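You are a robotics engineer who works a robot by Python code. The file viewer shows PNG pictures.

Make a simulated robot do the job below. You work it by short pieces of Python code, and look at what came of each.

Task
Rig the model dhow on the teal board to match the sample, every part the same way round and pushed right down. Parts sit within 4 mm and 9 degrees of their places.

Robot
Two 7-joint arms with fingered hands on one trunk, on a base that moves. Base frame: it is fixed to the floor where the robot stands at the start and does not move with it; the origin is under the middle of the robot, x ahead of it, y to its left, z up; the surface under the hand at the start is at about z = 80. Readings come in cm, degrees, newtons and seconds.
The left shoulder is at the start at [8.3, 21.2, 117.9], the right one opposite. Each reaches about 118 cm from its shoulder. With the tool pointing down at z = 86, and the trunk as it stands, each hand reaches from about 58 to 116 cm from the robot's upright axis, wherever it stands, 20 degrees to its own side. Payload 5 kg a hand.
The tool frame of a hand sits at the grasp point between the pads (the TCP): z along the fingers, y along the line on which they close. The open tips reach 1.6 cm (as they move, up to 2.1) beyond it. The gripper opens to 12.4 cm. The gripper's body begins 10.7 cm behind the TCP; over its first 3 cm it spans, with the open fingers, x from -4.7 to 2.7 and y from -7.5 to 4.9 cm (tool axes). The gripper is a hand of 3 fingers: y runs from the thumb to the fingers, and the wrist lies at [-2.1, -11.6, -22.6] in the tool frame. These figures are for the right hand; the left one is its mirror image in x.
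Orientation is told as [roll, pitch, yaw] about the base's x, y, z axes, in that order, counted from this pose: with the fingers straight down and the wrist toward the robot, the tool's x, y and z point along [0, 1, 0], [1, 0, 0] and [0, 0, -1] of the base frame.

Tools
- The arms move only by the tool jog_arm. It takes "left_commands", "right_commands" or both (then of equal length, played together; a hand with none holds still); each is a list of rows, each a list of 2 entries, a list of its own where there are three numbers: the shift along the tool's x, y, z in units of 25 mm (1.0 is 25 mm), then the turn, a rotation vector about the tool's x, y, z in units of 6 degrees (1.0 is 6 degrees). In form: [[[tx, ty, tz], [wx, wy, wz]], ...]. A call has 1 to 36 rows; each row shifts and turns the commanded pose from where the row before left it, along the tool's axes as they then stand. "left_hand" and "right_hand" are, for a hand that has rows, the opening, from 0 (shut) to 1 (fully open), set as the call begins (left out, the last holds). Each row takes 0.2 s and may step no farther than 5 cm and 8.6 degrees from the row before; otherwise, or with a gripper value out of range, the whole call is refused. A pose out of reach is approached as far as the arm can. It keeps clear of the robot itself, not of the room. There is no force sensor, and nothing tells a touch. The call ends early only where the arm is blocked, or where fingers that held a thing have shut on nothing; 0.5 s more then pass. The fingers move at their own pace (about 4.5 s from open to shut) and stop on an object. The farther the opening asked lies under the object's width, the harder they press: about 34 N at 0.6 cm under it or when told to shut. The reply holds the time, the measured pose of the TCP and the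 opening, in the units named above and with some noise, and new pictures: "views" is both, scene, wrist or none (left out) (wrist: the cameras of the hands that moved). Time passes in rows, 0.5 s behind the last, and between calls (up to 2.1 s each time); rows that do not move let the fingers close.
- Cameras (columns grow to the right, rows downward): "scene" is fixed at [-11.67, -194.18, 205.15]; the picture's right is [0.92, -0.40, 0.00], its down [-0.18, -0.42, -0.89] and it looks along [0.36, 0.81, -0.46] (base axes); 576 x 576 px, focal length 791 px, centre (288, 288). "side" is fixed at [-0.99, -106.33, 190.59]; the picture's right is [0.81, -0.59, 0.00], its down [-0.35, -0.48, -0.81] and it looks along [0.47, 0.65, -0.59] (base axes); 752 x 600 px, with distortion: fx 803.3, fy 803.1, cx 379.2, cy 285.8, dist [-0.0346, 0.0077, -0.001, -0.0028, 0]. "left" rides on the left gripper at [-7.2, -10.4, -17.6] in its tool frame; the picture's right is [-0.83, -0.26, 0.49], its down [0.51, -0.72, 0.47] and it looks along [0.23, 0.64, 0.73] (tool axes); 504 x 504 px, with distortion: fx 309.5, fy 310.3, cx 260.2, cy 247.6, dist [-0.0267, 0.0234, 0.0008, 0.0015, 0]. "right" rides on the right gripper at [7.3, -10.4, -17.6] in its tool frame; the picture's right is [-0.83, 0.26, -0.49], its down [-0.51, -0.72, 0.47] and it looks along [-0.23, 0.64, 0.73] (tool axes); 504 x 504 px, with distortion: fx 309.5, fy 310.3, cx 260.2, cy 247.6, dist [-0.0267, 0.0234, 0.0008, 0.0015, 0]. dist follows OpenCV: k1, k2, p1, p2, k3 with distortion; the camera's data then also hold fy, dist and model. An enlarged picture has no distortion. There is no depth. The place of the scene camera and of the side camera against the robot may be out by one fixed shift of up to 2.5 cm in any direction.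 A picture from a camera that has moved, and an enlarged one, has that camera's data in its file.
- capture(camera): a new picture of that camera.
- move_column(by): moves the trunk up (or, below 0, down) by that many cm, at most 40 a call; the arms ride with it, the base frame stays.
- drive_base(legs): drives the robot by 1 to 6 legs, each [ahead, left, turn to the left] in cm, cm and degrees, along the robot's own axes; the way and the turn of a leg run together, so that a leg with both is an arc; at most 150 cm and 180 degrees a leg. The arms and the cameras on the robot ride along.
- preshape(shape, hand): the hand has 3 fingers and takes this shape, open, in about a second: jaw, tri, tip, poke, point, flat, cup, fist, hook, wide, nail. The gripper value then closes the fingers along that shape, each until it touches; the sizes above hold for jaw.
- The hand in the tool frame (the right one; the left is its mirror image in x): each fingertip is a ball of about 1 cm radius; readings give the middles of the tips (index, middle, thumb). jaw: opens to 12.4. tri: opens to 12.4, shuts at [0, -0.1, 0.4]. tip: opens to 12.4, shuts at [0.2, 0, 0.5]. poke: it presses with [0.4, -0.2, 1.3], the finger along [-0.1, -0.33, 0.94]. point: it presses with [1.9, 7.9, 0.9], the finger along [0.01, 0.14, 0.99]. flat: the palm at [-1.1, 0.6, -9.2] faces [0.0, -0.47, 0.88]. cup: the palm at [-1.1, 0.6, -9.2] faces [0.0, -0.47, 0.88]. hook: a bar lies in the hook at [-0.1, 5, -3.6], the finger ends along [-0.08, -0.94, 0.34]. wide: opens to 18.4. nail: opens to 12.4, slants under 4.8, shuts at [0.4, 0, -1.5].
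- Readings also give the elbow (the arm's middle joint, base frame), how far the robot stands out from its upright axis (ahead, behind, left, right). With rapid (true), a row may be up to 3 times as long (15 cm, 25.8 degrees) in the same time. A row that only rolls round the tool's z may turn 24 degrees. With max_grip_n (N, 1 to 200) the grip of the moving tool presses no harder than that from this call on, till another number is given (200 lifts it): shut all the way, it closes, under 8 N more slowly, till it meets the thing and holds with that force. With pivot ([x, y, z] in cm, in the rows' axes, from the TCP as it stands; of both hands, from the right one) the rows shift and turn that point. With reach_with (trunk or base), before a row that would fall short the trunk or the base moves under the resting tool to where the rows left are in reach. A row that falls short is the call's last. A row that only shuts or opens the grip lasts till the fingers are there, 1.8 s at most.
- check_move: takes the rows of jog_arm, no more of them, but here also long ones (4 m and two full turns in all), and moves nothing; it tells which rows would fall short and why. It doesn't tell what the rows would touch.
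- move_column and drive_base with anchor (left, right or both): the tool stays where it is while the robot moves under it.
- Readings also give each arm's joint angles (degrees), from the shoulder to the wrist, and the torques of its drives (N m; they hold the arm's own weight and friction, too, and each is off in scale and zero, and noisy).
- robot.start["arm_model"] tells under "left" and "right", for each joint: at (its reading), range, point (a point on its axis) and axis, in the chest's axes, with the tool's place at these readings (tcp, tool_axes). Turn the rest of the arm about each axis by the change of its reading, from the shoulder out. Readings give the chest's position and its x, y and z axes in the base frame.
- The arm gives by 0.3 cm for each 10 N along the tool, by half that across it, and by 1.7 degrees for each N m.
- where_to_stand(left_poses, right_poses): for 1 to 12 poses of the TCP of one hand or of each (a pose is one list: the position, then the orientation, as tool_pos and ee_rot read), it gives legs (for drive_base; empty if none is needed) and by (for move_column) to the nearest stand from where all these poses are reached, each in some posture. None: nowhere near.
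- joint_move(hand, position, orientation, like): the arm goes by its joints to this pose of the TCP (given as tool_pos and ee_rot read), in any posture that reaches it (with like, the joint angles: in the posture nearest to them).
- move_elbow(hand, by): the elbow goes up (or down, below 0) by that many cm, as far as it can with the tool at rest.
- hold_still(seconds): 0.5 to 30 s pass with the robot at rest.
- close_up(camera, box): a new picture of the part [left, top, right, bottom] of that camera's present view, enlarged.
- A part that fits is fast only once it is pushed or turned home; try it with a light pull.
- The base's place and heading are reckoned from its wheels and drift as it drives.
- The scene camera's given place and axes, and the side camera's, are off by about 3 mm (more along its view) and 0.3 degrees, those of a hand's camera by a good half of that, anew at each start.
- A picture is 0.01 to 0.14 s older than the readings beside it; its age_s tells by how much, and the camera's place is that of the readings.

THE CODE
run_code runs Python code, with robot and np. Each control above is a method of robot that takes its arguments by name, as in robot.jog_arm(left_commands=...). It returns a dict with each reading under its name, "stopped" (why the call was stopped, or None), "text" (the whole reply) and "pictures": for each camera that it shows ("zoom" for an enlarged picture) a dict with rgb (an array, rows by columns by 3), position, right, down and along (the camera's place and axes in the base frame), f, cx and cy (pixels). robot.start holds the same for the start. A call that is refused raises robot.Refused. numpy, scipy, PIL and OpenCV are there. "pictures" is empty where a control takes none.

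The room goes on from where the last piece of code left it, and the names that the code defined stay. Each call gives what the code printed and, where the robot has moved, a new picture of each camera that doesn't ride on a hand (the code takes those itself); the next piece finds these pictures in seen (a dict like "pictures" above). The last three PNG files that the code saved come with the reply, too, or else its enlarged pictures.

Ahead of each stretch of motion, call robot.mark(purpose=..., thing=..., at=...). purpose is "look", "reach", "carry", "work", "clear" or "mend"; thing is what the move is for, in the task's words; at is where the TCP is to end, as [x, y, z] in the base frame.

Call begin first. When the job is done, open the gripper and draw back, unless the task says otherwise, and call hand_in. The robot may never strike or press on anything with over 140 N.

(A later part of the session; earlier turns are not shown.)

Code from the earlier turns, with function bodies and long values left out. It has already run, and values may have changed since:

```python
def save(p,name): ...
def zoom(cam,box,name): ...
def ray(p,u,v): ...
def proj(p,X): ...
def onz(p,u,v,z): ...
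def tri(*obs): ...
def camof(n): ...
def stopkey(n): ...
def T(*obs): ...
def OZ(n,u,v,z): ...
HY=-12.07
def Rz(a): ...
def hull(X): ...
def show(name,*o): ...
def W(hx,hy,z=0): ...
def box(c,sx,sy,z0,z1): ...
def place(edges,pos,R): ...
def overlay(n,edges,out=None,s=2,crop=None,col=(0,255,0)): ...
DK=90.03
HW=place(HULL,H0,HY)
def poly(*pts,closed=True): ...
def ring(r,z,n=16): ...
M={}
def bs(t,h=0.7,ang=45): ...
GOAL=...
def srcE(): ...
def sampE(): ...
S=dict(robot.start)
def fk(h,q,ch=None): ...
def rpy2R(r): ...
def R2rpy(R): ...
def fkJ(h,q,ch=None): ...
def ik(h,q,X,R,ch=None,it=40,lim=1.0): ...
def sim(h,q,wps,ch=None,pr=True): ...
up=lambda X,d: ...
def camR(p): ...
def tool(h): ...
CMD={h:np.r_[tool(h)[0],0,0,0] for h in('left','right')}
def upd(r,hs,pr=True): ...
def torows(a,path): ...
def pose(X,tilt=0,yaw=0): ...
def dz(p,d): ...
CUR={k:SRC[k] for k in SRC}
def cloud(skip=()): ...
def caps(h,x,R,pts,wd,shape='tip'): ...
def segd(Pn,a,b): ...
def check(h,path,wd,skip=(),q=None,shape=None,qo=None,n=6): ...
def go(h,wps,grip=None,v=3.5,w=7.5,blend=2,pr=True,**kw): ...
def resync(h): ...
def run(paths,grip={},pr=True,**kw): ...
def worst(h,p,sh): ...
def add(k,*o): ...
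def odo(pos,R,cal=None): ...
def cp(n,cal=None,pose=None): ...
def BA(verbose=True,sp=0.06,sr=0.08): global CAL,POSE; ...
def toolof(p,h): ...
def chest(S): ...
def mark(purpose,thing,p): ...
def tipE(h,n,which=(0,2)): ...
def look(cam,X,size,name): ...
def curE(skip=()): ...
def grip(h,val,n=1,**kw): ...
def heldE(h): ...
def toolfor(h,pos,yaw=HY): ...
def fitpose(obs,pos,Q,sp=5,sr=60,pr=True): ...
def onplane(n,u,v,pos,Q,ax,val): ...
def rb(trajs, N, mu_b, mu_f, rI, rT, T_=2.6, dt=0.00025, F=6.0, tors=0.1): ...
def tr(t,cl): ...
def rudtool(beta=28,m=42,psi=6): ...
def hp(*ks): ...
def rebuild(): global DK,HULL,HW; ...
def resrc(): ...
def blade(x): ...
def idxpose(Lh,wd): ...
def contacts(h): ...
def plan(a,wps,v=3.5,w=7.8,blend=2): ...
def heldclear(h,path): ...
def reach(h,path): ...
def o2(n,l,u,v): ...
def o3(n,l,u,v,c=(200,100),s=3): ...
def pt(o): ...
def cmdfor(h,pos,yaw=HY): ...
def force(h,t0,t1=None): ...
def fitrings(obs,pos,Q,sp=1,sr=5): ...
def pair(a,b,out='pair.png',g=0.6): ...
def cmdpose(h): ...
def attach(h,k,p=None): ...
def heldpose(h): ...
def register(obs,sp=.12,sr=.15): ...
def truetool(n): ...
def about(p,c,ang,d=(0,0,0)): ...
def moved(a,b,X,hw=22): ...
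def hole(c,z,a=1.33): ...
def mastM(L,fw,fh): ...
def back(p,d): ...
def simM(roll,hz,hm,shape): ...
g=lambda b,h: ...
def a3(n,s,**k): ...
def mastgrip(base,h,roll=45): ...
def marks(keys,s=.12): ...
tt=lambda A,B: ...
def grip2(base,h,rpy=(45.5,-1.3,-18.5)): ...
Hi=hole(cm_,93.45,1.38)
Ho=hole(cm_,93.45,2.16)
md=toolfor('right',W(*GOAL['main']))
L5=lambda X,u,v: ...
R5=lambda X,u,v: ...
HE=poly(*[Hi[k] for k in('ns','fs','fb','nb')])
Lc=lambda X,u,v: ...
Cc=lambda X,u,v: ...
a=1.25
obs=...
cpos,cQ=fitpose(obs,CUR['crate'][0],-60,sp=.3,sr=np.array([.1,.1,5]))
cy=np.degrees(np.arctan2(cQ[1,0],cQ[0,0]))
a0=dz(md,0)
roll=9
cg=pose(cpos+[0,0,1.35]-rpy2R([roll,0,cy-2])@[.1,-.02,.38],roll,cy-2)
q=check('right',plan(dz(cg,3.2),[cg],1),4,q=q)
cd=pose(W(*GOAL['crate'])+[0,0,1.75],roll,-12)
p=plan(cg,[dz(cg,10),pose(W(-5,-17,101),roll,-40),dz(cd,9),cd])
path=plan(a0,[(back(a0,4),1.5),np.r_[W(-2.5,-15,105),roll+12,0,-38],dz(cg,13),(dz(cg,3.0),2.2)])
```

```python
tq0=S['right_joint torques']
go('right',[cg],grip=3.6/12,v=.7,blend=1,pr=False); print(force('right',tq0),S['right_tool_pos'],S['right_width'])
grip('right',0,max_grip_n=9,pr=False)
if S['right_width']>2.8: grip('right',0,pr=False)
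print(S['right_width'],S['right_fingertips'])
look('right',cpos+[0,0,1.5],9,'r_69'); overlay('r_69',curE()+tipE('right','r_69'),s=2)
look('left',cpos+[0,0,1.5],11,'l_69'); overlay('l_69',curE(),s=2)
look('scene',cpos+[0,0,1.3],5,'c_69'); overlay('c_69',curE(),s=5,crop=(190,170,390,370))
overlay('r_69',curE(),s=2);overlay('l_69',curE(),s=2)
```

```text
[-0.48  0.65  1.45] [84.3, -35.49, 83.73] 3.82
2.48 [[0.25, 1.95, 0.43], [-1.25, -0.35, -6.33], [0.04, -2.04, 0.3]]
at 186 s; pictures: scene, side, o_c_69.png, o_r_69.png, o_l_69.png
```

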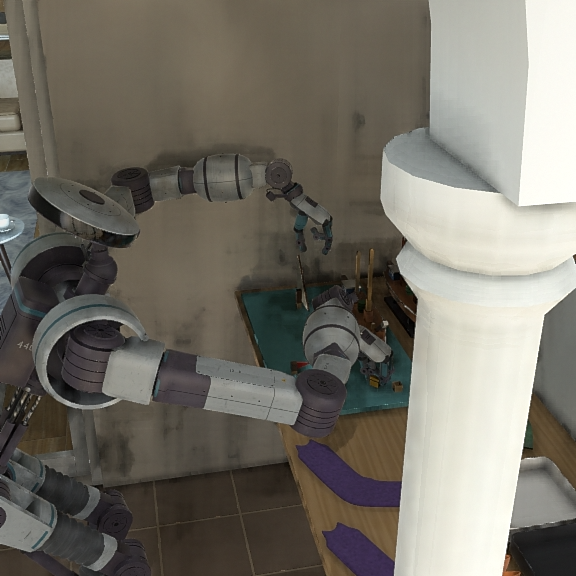

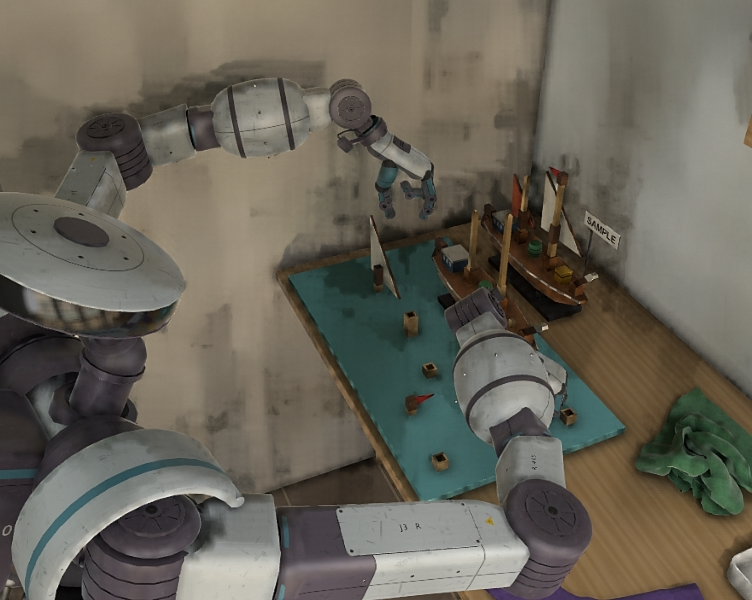

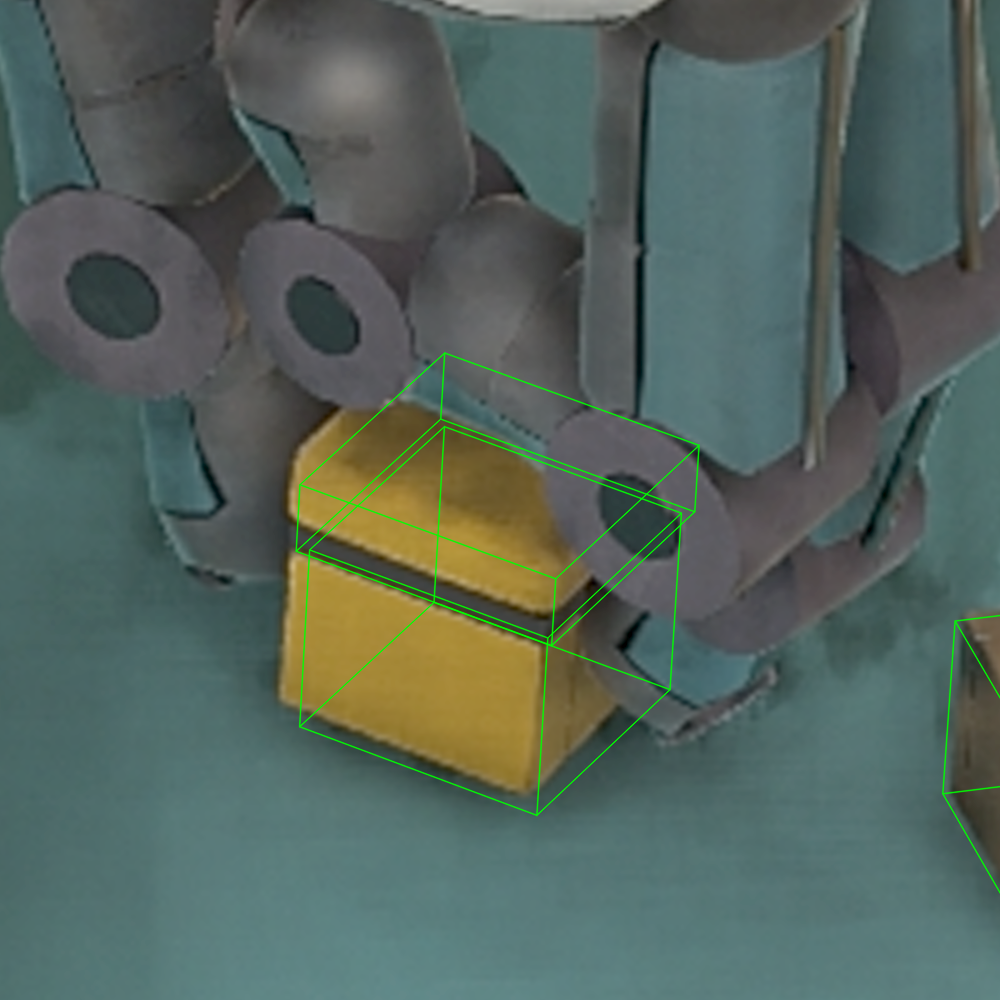

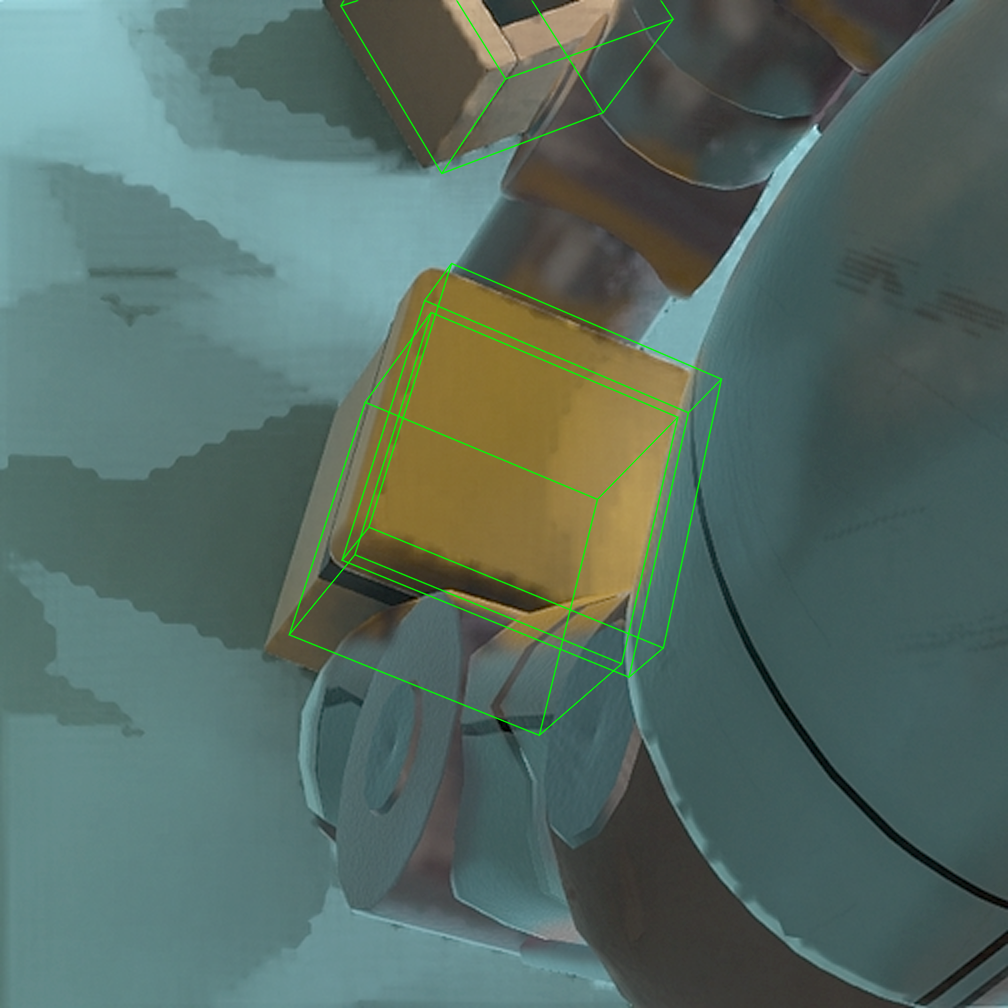

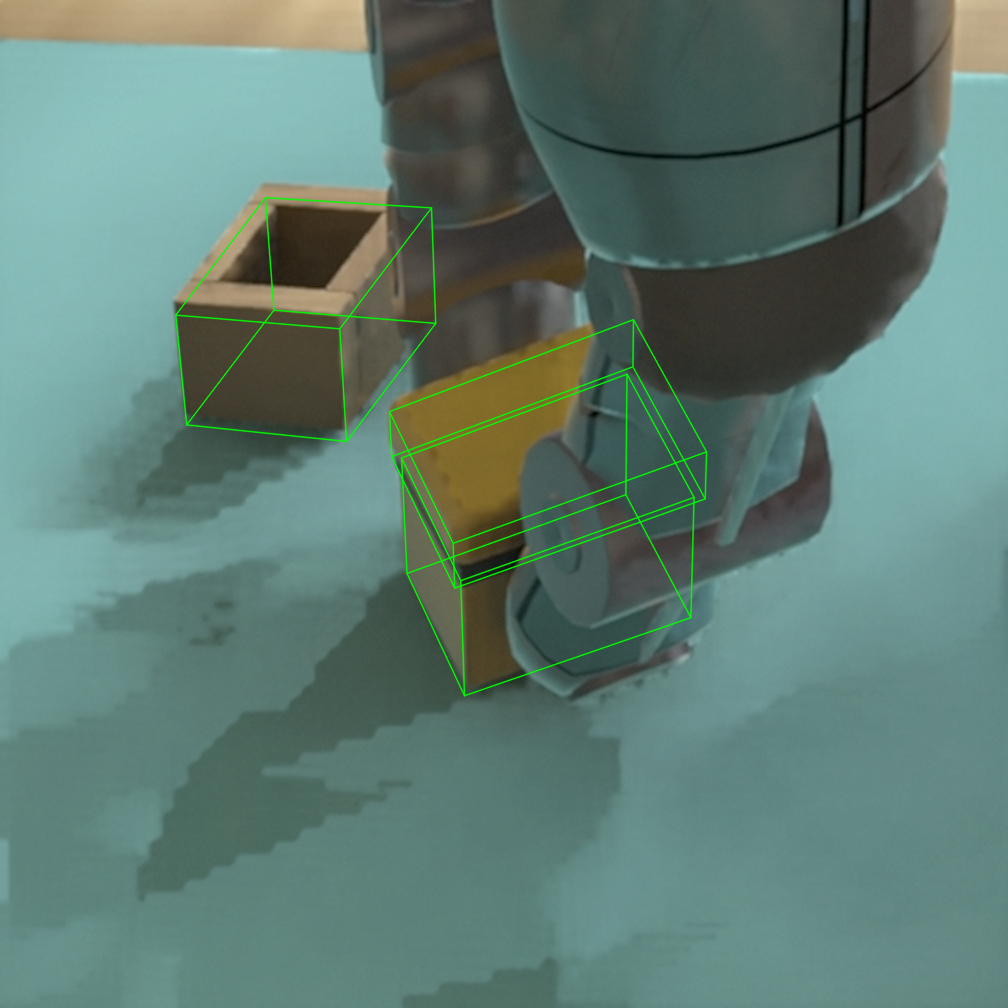

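```python
attach('right','crate',(cpos+Rz(cy)@[-.12,0,.12],cy))
cd=toolfor('right',W(*GOAL['crate'])); hov=dz(cd,1.9+.8); print(cd)
wps=[(dz(cg,3),1.2),np.r_[cg[:3]+Rz(HY)@[-1,0,11],cg[3:]],pose(W(-5.5,-16,101.5),roll,-42),dz(cd,10.5),(dz(hov,2),2),(hov,.8)]
path=plan(CMD['right'],wps,v=3); check('right',path,2.5,skip=['crate']); heldclear('right',path); assert reach('right',path)
mark('carry','crate',cd)
run({'right':path})
X=W(0.06,-4.94,92.5)
look('left',X,5,'l_70'); look('right',X,9,'r_70'); look('scene',X,5,'c_70'); look('side',X,5,'s_70')
overlay('l_70',heldE('right')+HW,s=3,crop=(50,80,400,430)); overlay('r_70',heldE('right')+HW,s=2); overlay('c_70',heldE('right')+HW,s=5,crop=(190,170,390,370))
```

```text
held [-0.12 -0.14  1.72] at hull [ -3.83 -21.5   81.94] tilt [ -0.     0.   -47.13]
[ 91.94 -20.43  91.6    9.     0.   -14.07]
rows 20 ikerr 0.01 q [112  16 -78  78  46 -79  78] elb [ 54. -59. 111.] [('table', (0.5, 'idx', 0)), ('mholder', (1.0, 'idx', 0)), ('hull', (1.9, 'thumb', 19)), ('bowsprit', (3.1, 'idx', 9)), ('main', (3.6, 'idx', 15)), ('red', (3.9, 'flange', 0))]
held clear [('hull', (1.3, 19)), ('mholder', (2.9, 0)), ('main', (3.1, 19)), ('bowsprit', (3.1, 18))]
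every row is in reach
right stopped None t 190.2 cmd [ 91.94 -20.43  94.3    9.     0.   -14.07] 
  cam-tool [ 91.79 -20.3   94.35] [  8.88  -0.06 -13.98] read [91.79, -19.93, 94.41] [8.8, 0.0, -14.3] 
  w 2.4 tips [[0.25, 1.95, 0.43], [-1.16, -0.4, -7.1], [0.04, -2.04, 0.3]] 
  q [116.7, 16.8, -84.8, 77.8, 50.4, -76.1, 81.1] tq [52.56, -2.08, 18.67, 2.97, -1.3, 0.49, 0.65] elbow [54.29, -59.23, 114.29] hy -50.9 chest [5.95, -27.27, 118.9]
at 190 s; pictures: scene, side, o_l_70.png, o_r_70.png, o_c_70.png
```

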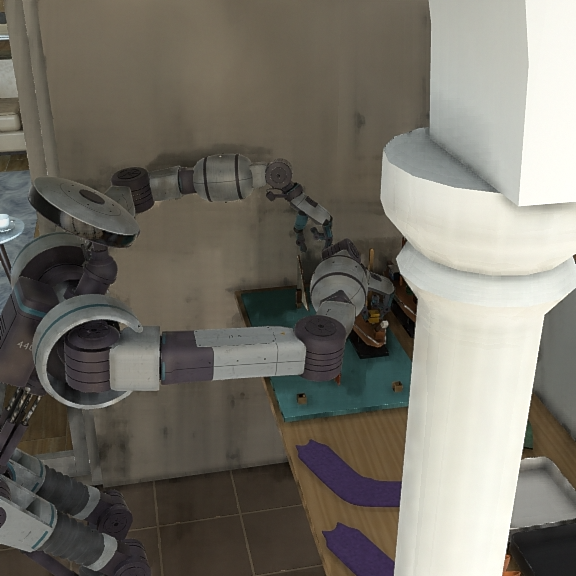

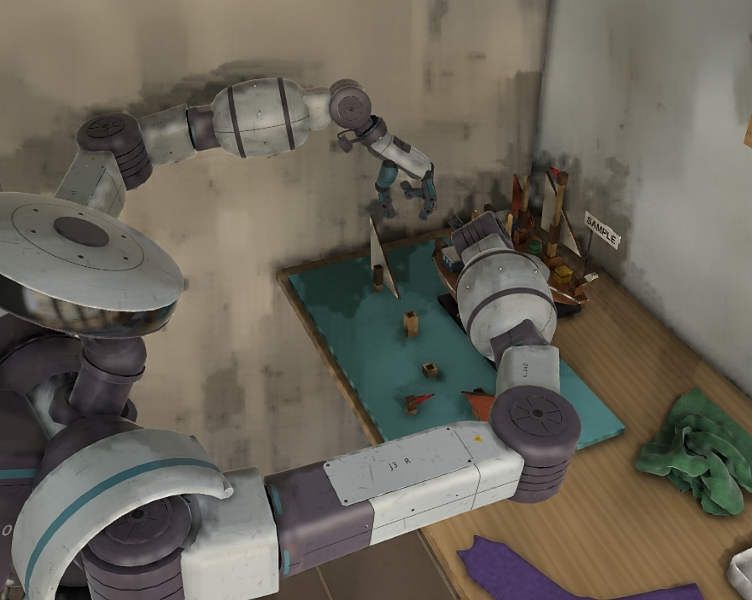

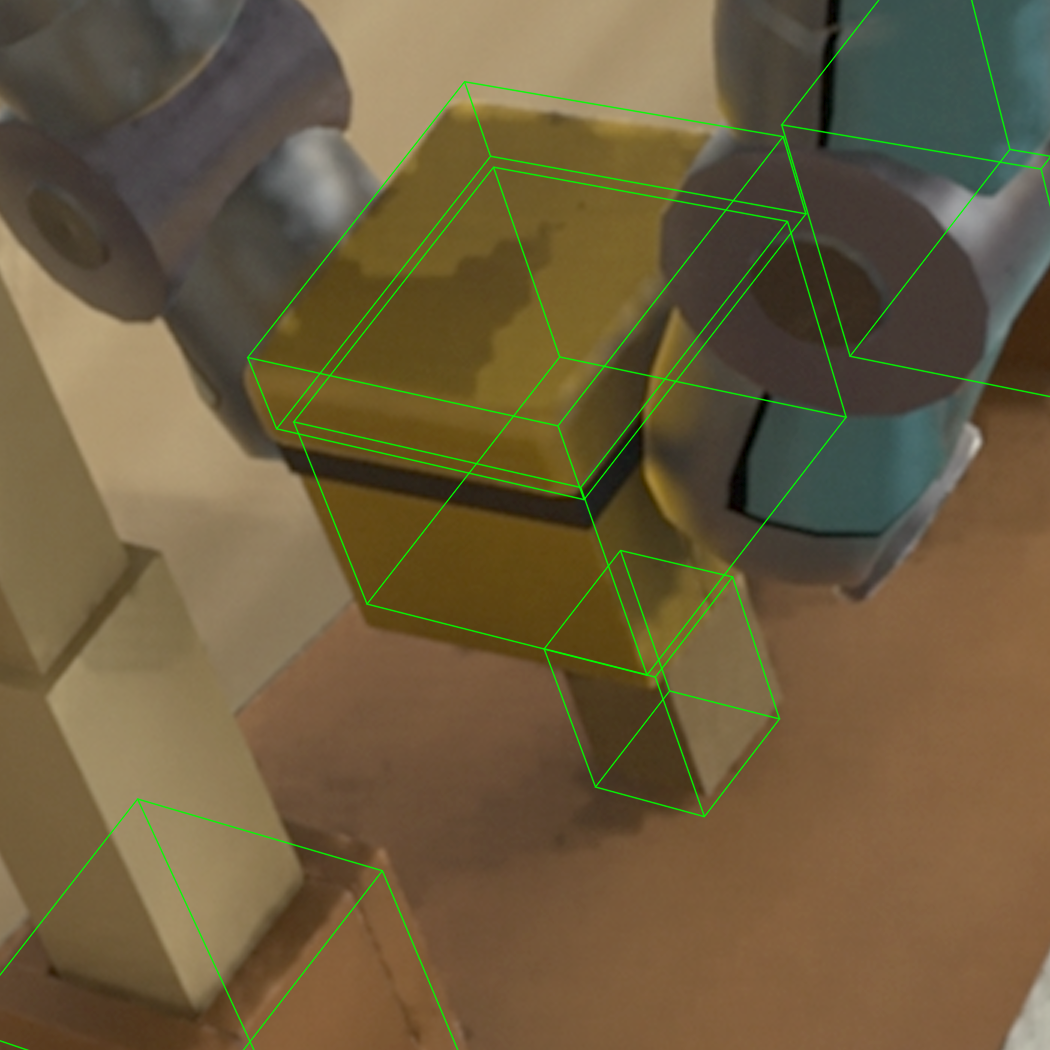

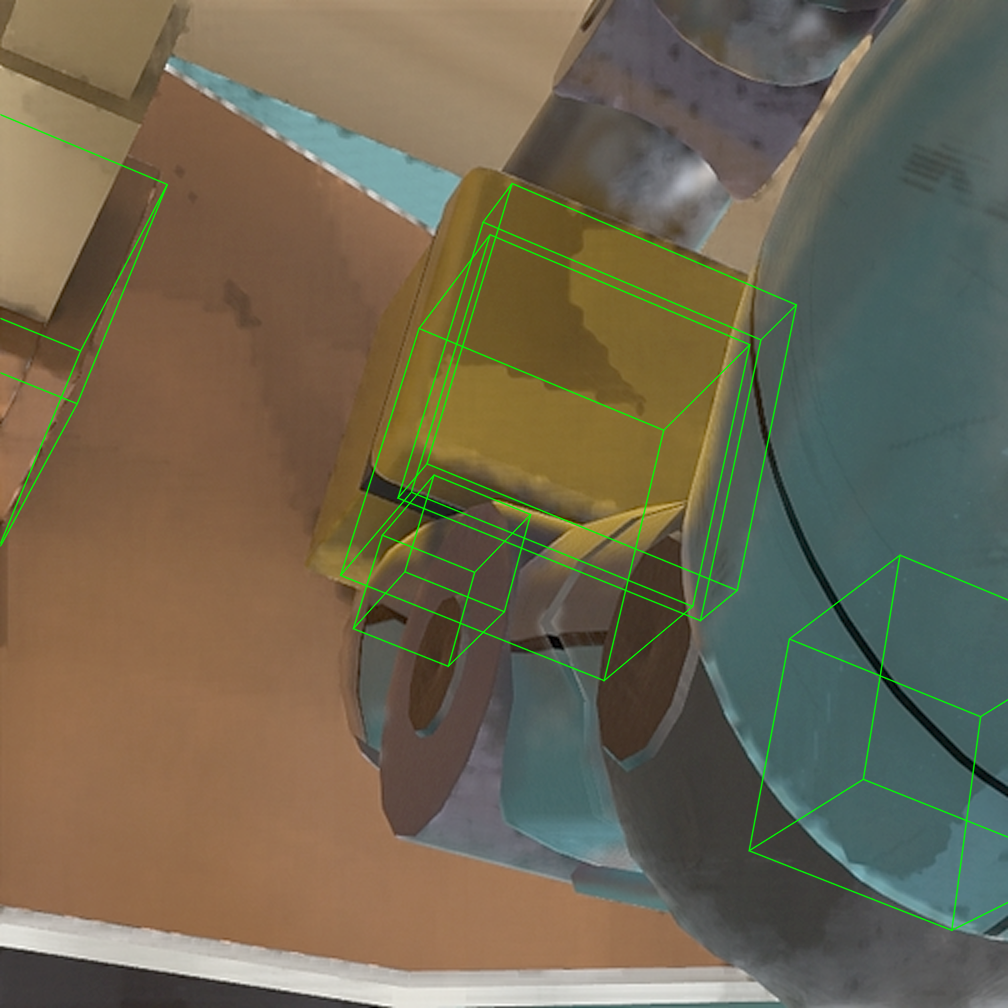

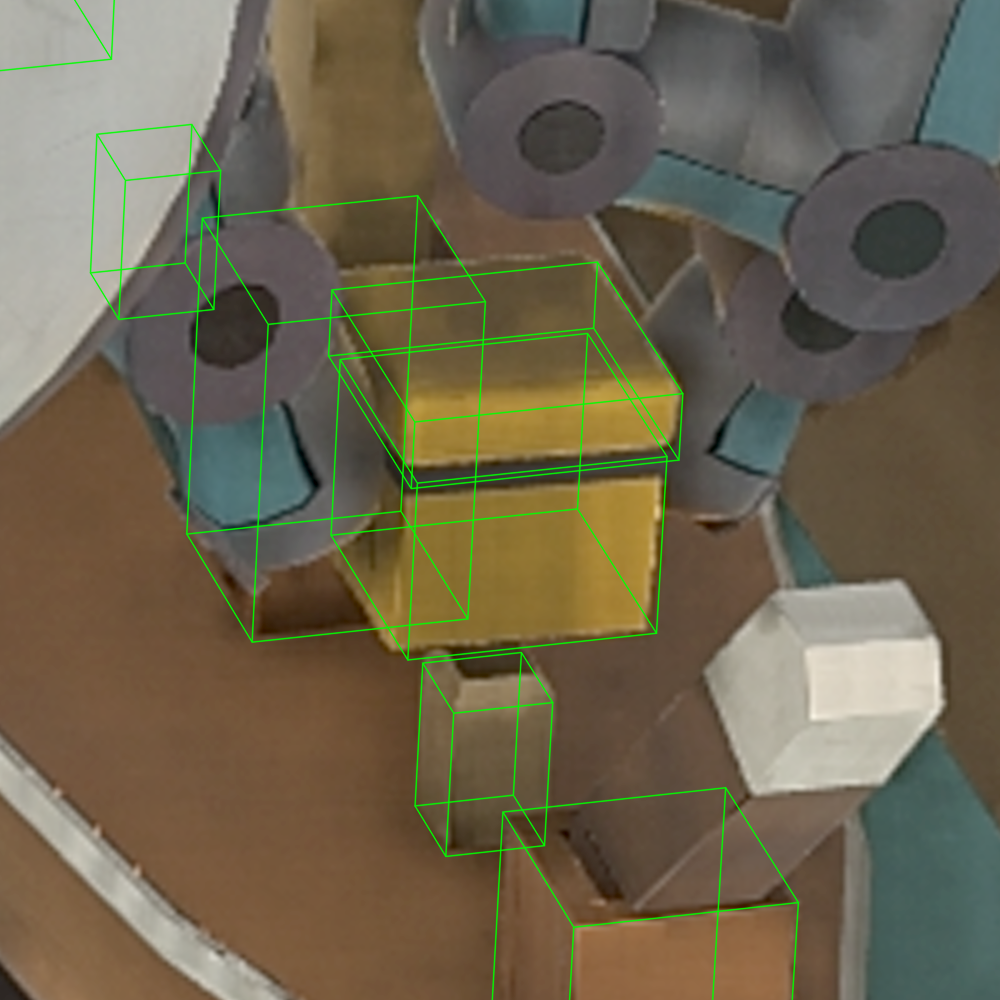

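```python
L3=lambda X,u,v:o3('l_70',X,u,v,(50,80),3); C5=lambda X,u,v:o3('c_70',X,u,v,(190,170),5)
register([L3(Hi['ns'],203,1016),L3(Ho['nb'],386,848)]*5); register([o2('r_70',Ho['fb'],160,173)]*8)
register([o2('l_67',Hi['ns'],566,633),o2('l_67',Ho['nb'],688,520),o2('l_67',Ho['fs'],415,624),o2('l_67',Ho['ns'],570,673)]*3)
print('peg',hull(OZ('l_67',*o2(0,0,853,339)[2:],91.75)),tt(o2('l_67',0,853,339),C5(0,480,662)),tt(L3(0,708,795),C5(0,418,806)))
a=1.25;b=1.28
obs=[L3((-a,a,0),653,686),L3((a,a,0),370,625),L3((-b,b,1.65),592,530),L3((b,b,1.65),292,468),C5((-a,-a,0),396,655),C5((a,-a,0),647,630),C5((-b,-b,1.65),406,492),C5((b,-b,1.65),664,470),o2('r_70',(-a,a,0),308,562),o2('r_70',(-b,b,1.65),360,487)]
p1,Q1=fitpose(obs,*heldpose('right'),sp=.4,sr=2); print(hull(p1))
```

```text
reg [ 0.01  0.12 -0.03  0.11  0.01  0.06] [1.7 1.5 1.7 1.5 1.7 1.5 1.7 1.5 1.7 1.5]
reg [-0.07 -0.04 -0.04 -0.02  0.05 -0.02] [0.1 0.1 0.1 0.1 0.1 0.1 0.1 0.1]
reg [ 0.02  0.11 -0.04  0.11 -0.01  0.05] [2.1 1.  1.2 0.4 2.1 1.  1.2 0.4 2.1 1.  1.2 0.4]
peg [ 0.04 -4.8  91.75] [ 0.04 -4.84 91.68] [-0.39 -4.39 89.84]
shift [ 0.02  0.27 -0.09] turn [-0.56  1.48  1.3 ] sd [0.03 0.04 0.04 0.91 0.77 0.77] px [1.8 1.7 0.8 1.6 0.9 0.7 2.1 1.7 0.5 1.1]
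[ 0.02 -4.67 92.48]
at 190 s; pictures: none, as the robot has not moved
```

```python
attach('right','crate',(p1,Q1)); cd=toolfor('right',W(0.05,-4.86,DK)); print(cd)
tq0=S['right_joint torques']
go('right',[dz(cd,2.15),dz(cd,1.0)],v=.25,w=1,blend=1); print(force('right',tq0))
look('left',X,5,'l_71'); look('scene',X,5,'c_71')
overlay('l_71',heldE('right'),s=3,crop=(80,110,400,430)); overlay('c_71',heldE('right'),s=5,crop=(190,190,390,370))
```

```text
held [ 0.13 -0.19  1.86] at hull [ 0.02 -4.67 92.48] tilt [-0.87  1.32  1.31]
[ 91.87 -20.64  91.69   9.92  -1.29 -15.38]
right stopped None t 192.2 cmd [ 91.87 -20.64  92.69   9.92  -1.29 -15.38] 
  cam-tool [ 91.74 -20.51  92.73] [  9.95  -1.15 -15.1 ] read [91.87, -20.23, 92.75] [9.9, -1.2, -15.5] 
  w 2.38 tips [[0.25, 1.95, 0.43], [-1.16, -0.4, -7.1], [0.04, -2.04, 0.3]] 
  q [115.2, 17.5, -85.0, 79.1, 47.8, -75.4, 83.7] tq [51.48, -3.9, 18.23, 3.45, -1.11, 0.37, 0.58] elbow [54.08, -59.32, 113.52] hy -51.0 chest [5.97, -27.28, 118.89]
[ 0.97 -0.64  0.87]
at 192 s; pictures: scene, side, c_71.png, o_l_71.png, o_c_71.png
```

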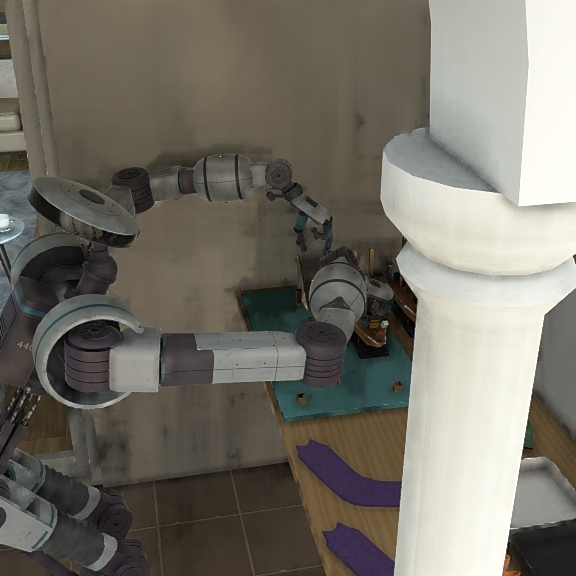

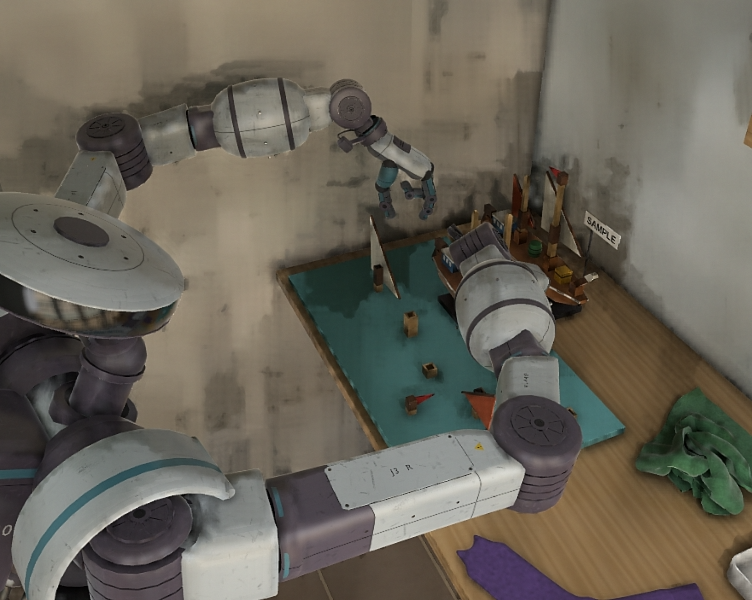

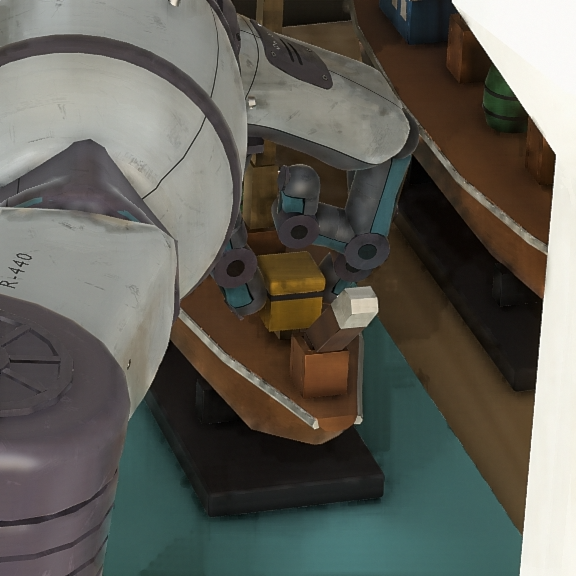

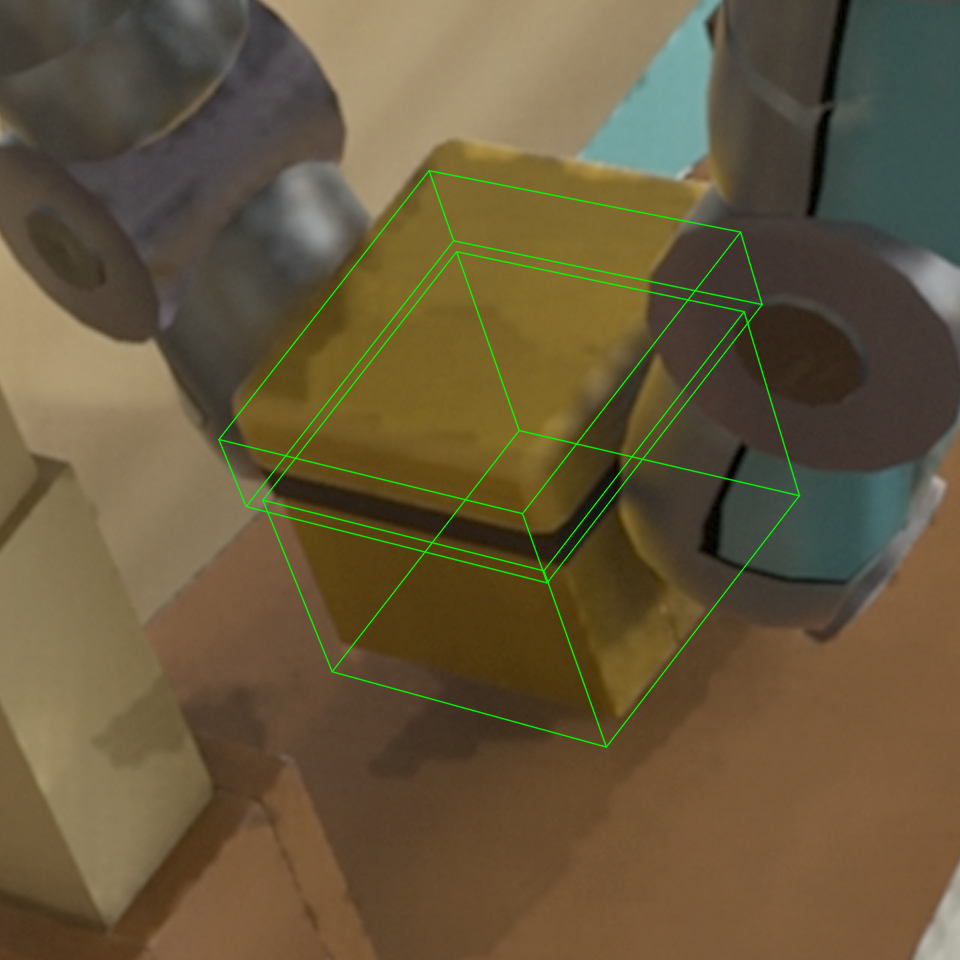

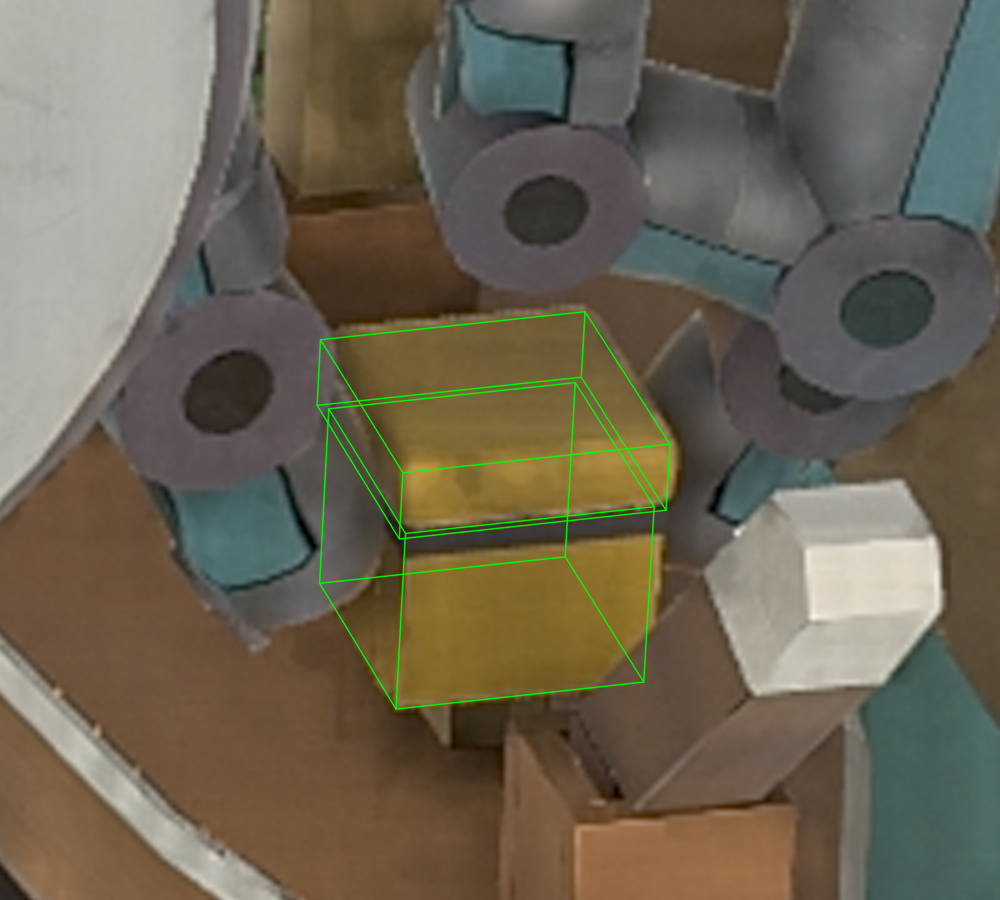

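```python
mark('work','crate',cd)
tq0=S['right_joint torques']
go('right',[(dz(cd,.2),.3),(dz(cd,-.45),.2)],blend=1); print(force('right',tq0))
look('left',X,5,'l_72'); look('scene',X,5,'c_72'); look('right',X,9,'r_72')
E=place(M['crate'],W(0.05,-4.88,DK),HY)
overlay('l_72',E+HE,s=3,crop=(80,110,400,430)); overlay('c_72',E,s=5,crop=(190,190,390,370)); pair('r_70','r_72')
```

```text
right stopped None t 193.8 cmd [ 91.87 -20.64  91.24   9.92  -1.29 -15.38] 
  cam-tool [ 91.67 -20.53  91.45] [ 10.01  -1.16 -15.21] read [91.71, -20.19, 91.56] [10.0, -1.3, -15.6] 
  w 2.38 tips [[0.25, 1.95, 0.43], [-1.16, -0.4, -7.1], [0.04, -2.04, 0.3]] 
  q [114.6, 17.4, -85.8, 78.9, 47.2, -74.4, 84.4] tq [47.52, -2.94, 16.3, 3.88, -0.69, -0.04, 0.47] elbow [53.83, -59.44, 112.68] hy -51.2 chest [6.01, -27.23, 119.0]
[0.9  0.54 3.85]
at 194 s; pictures: scene, side, o_l_72.png, o_c_72.png, pair.png
```

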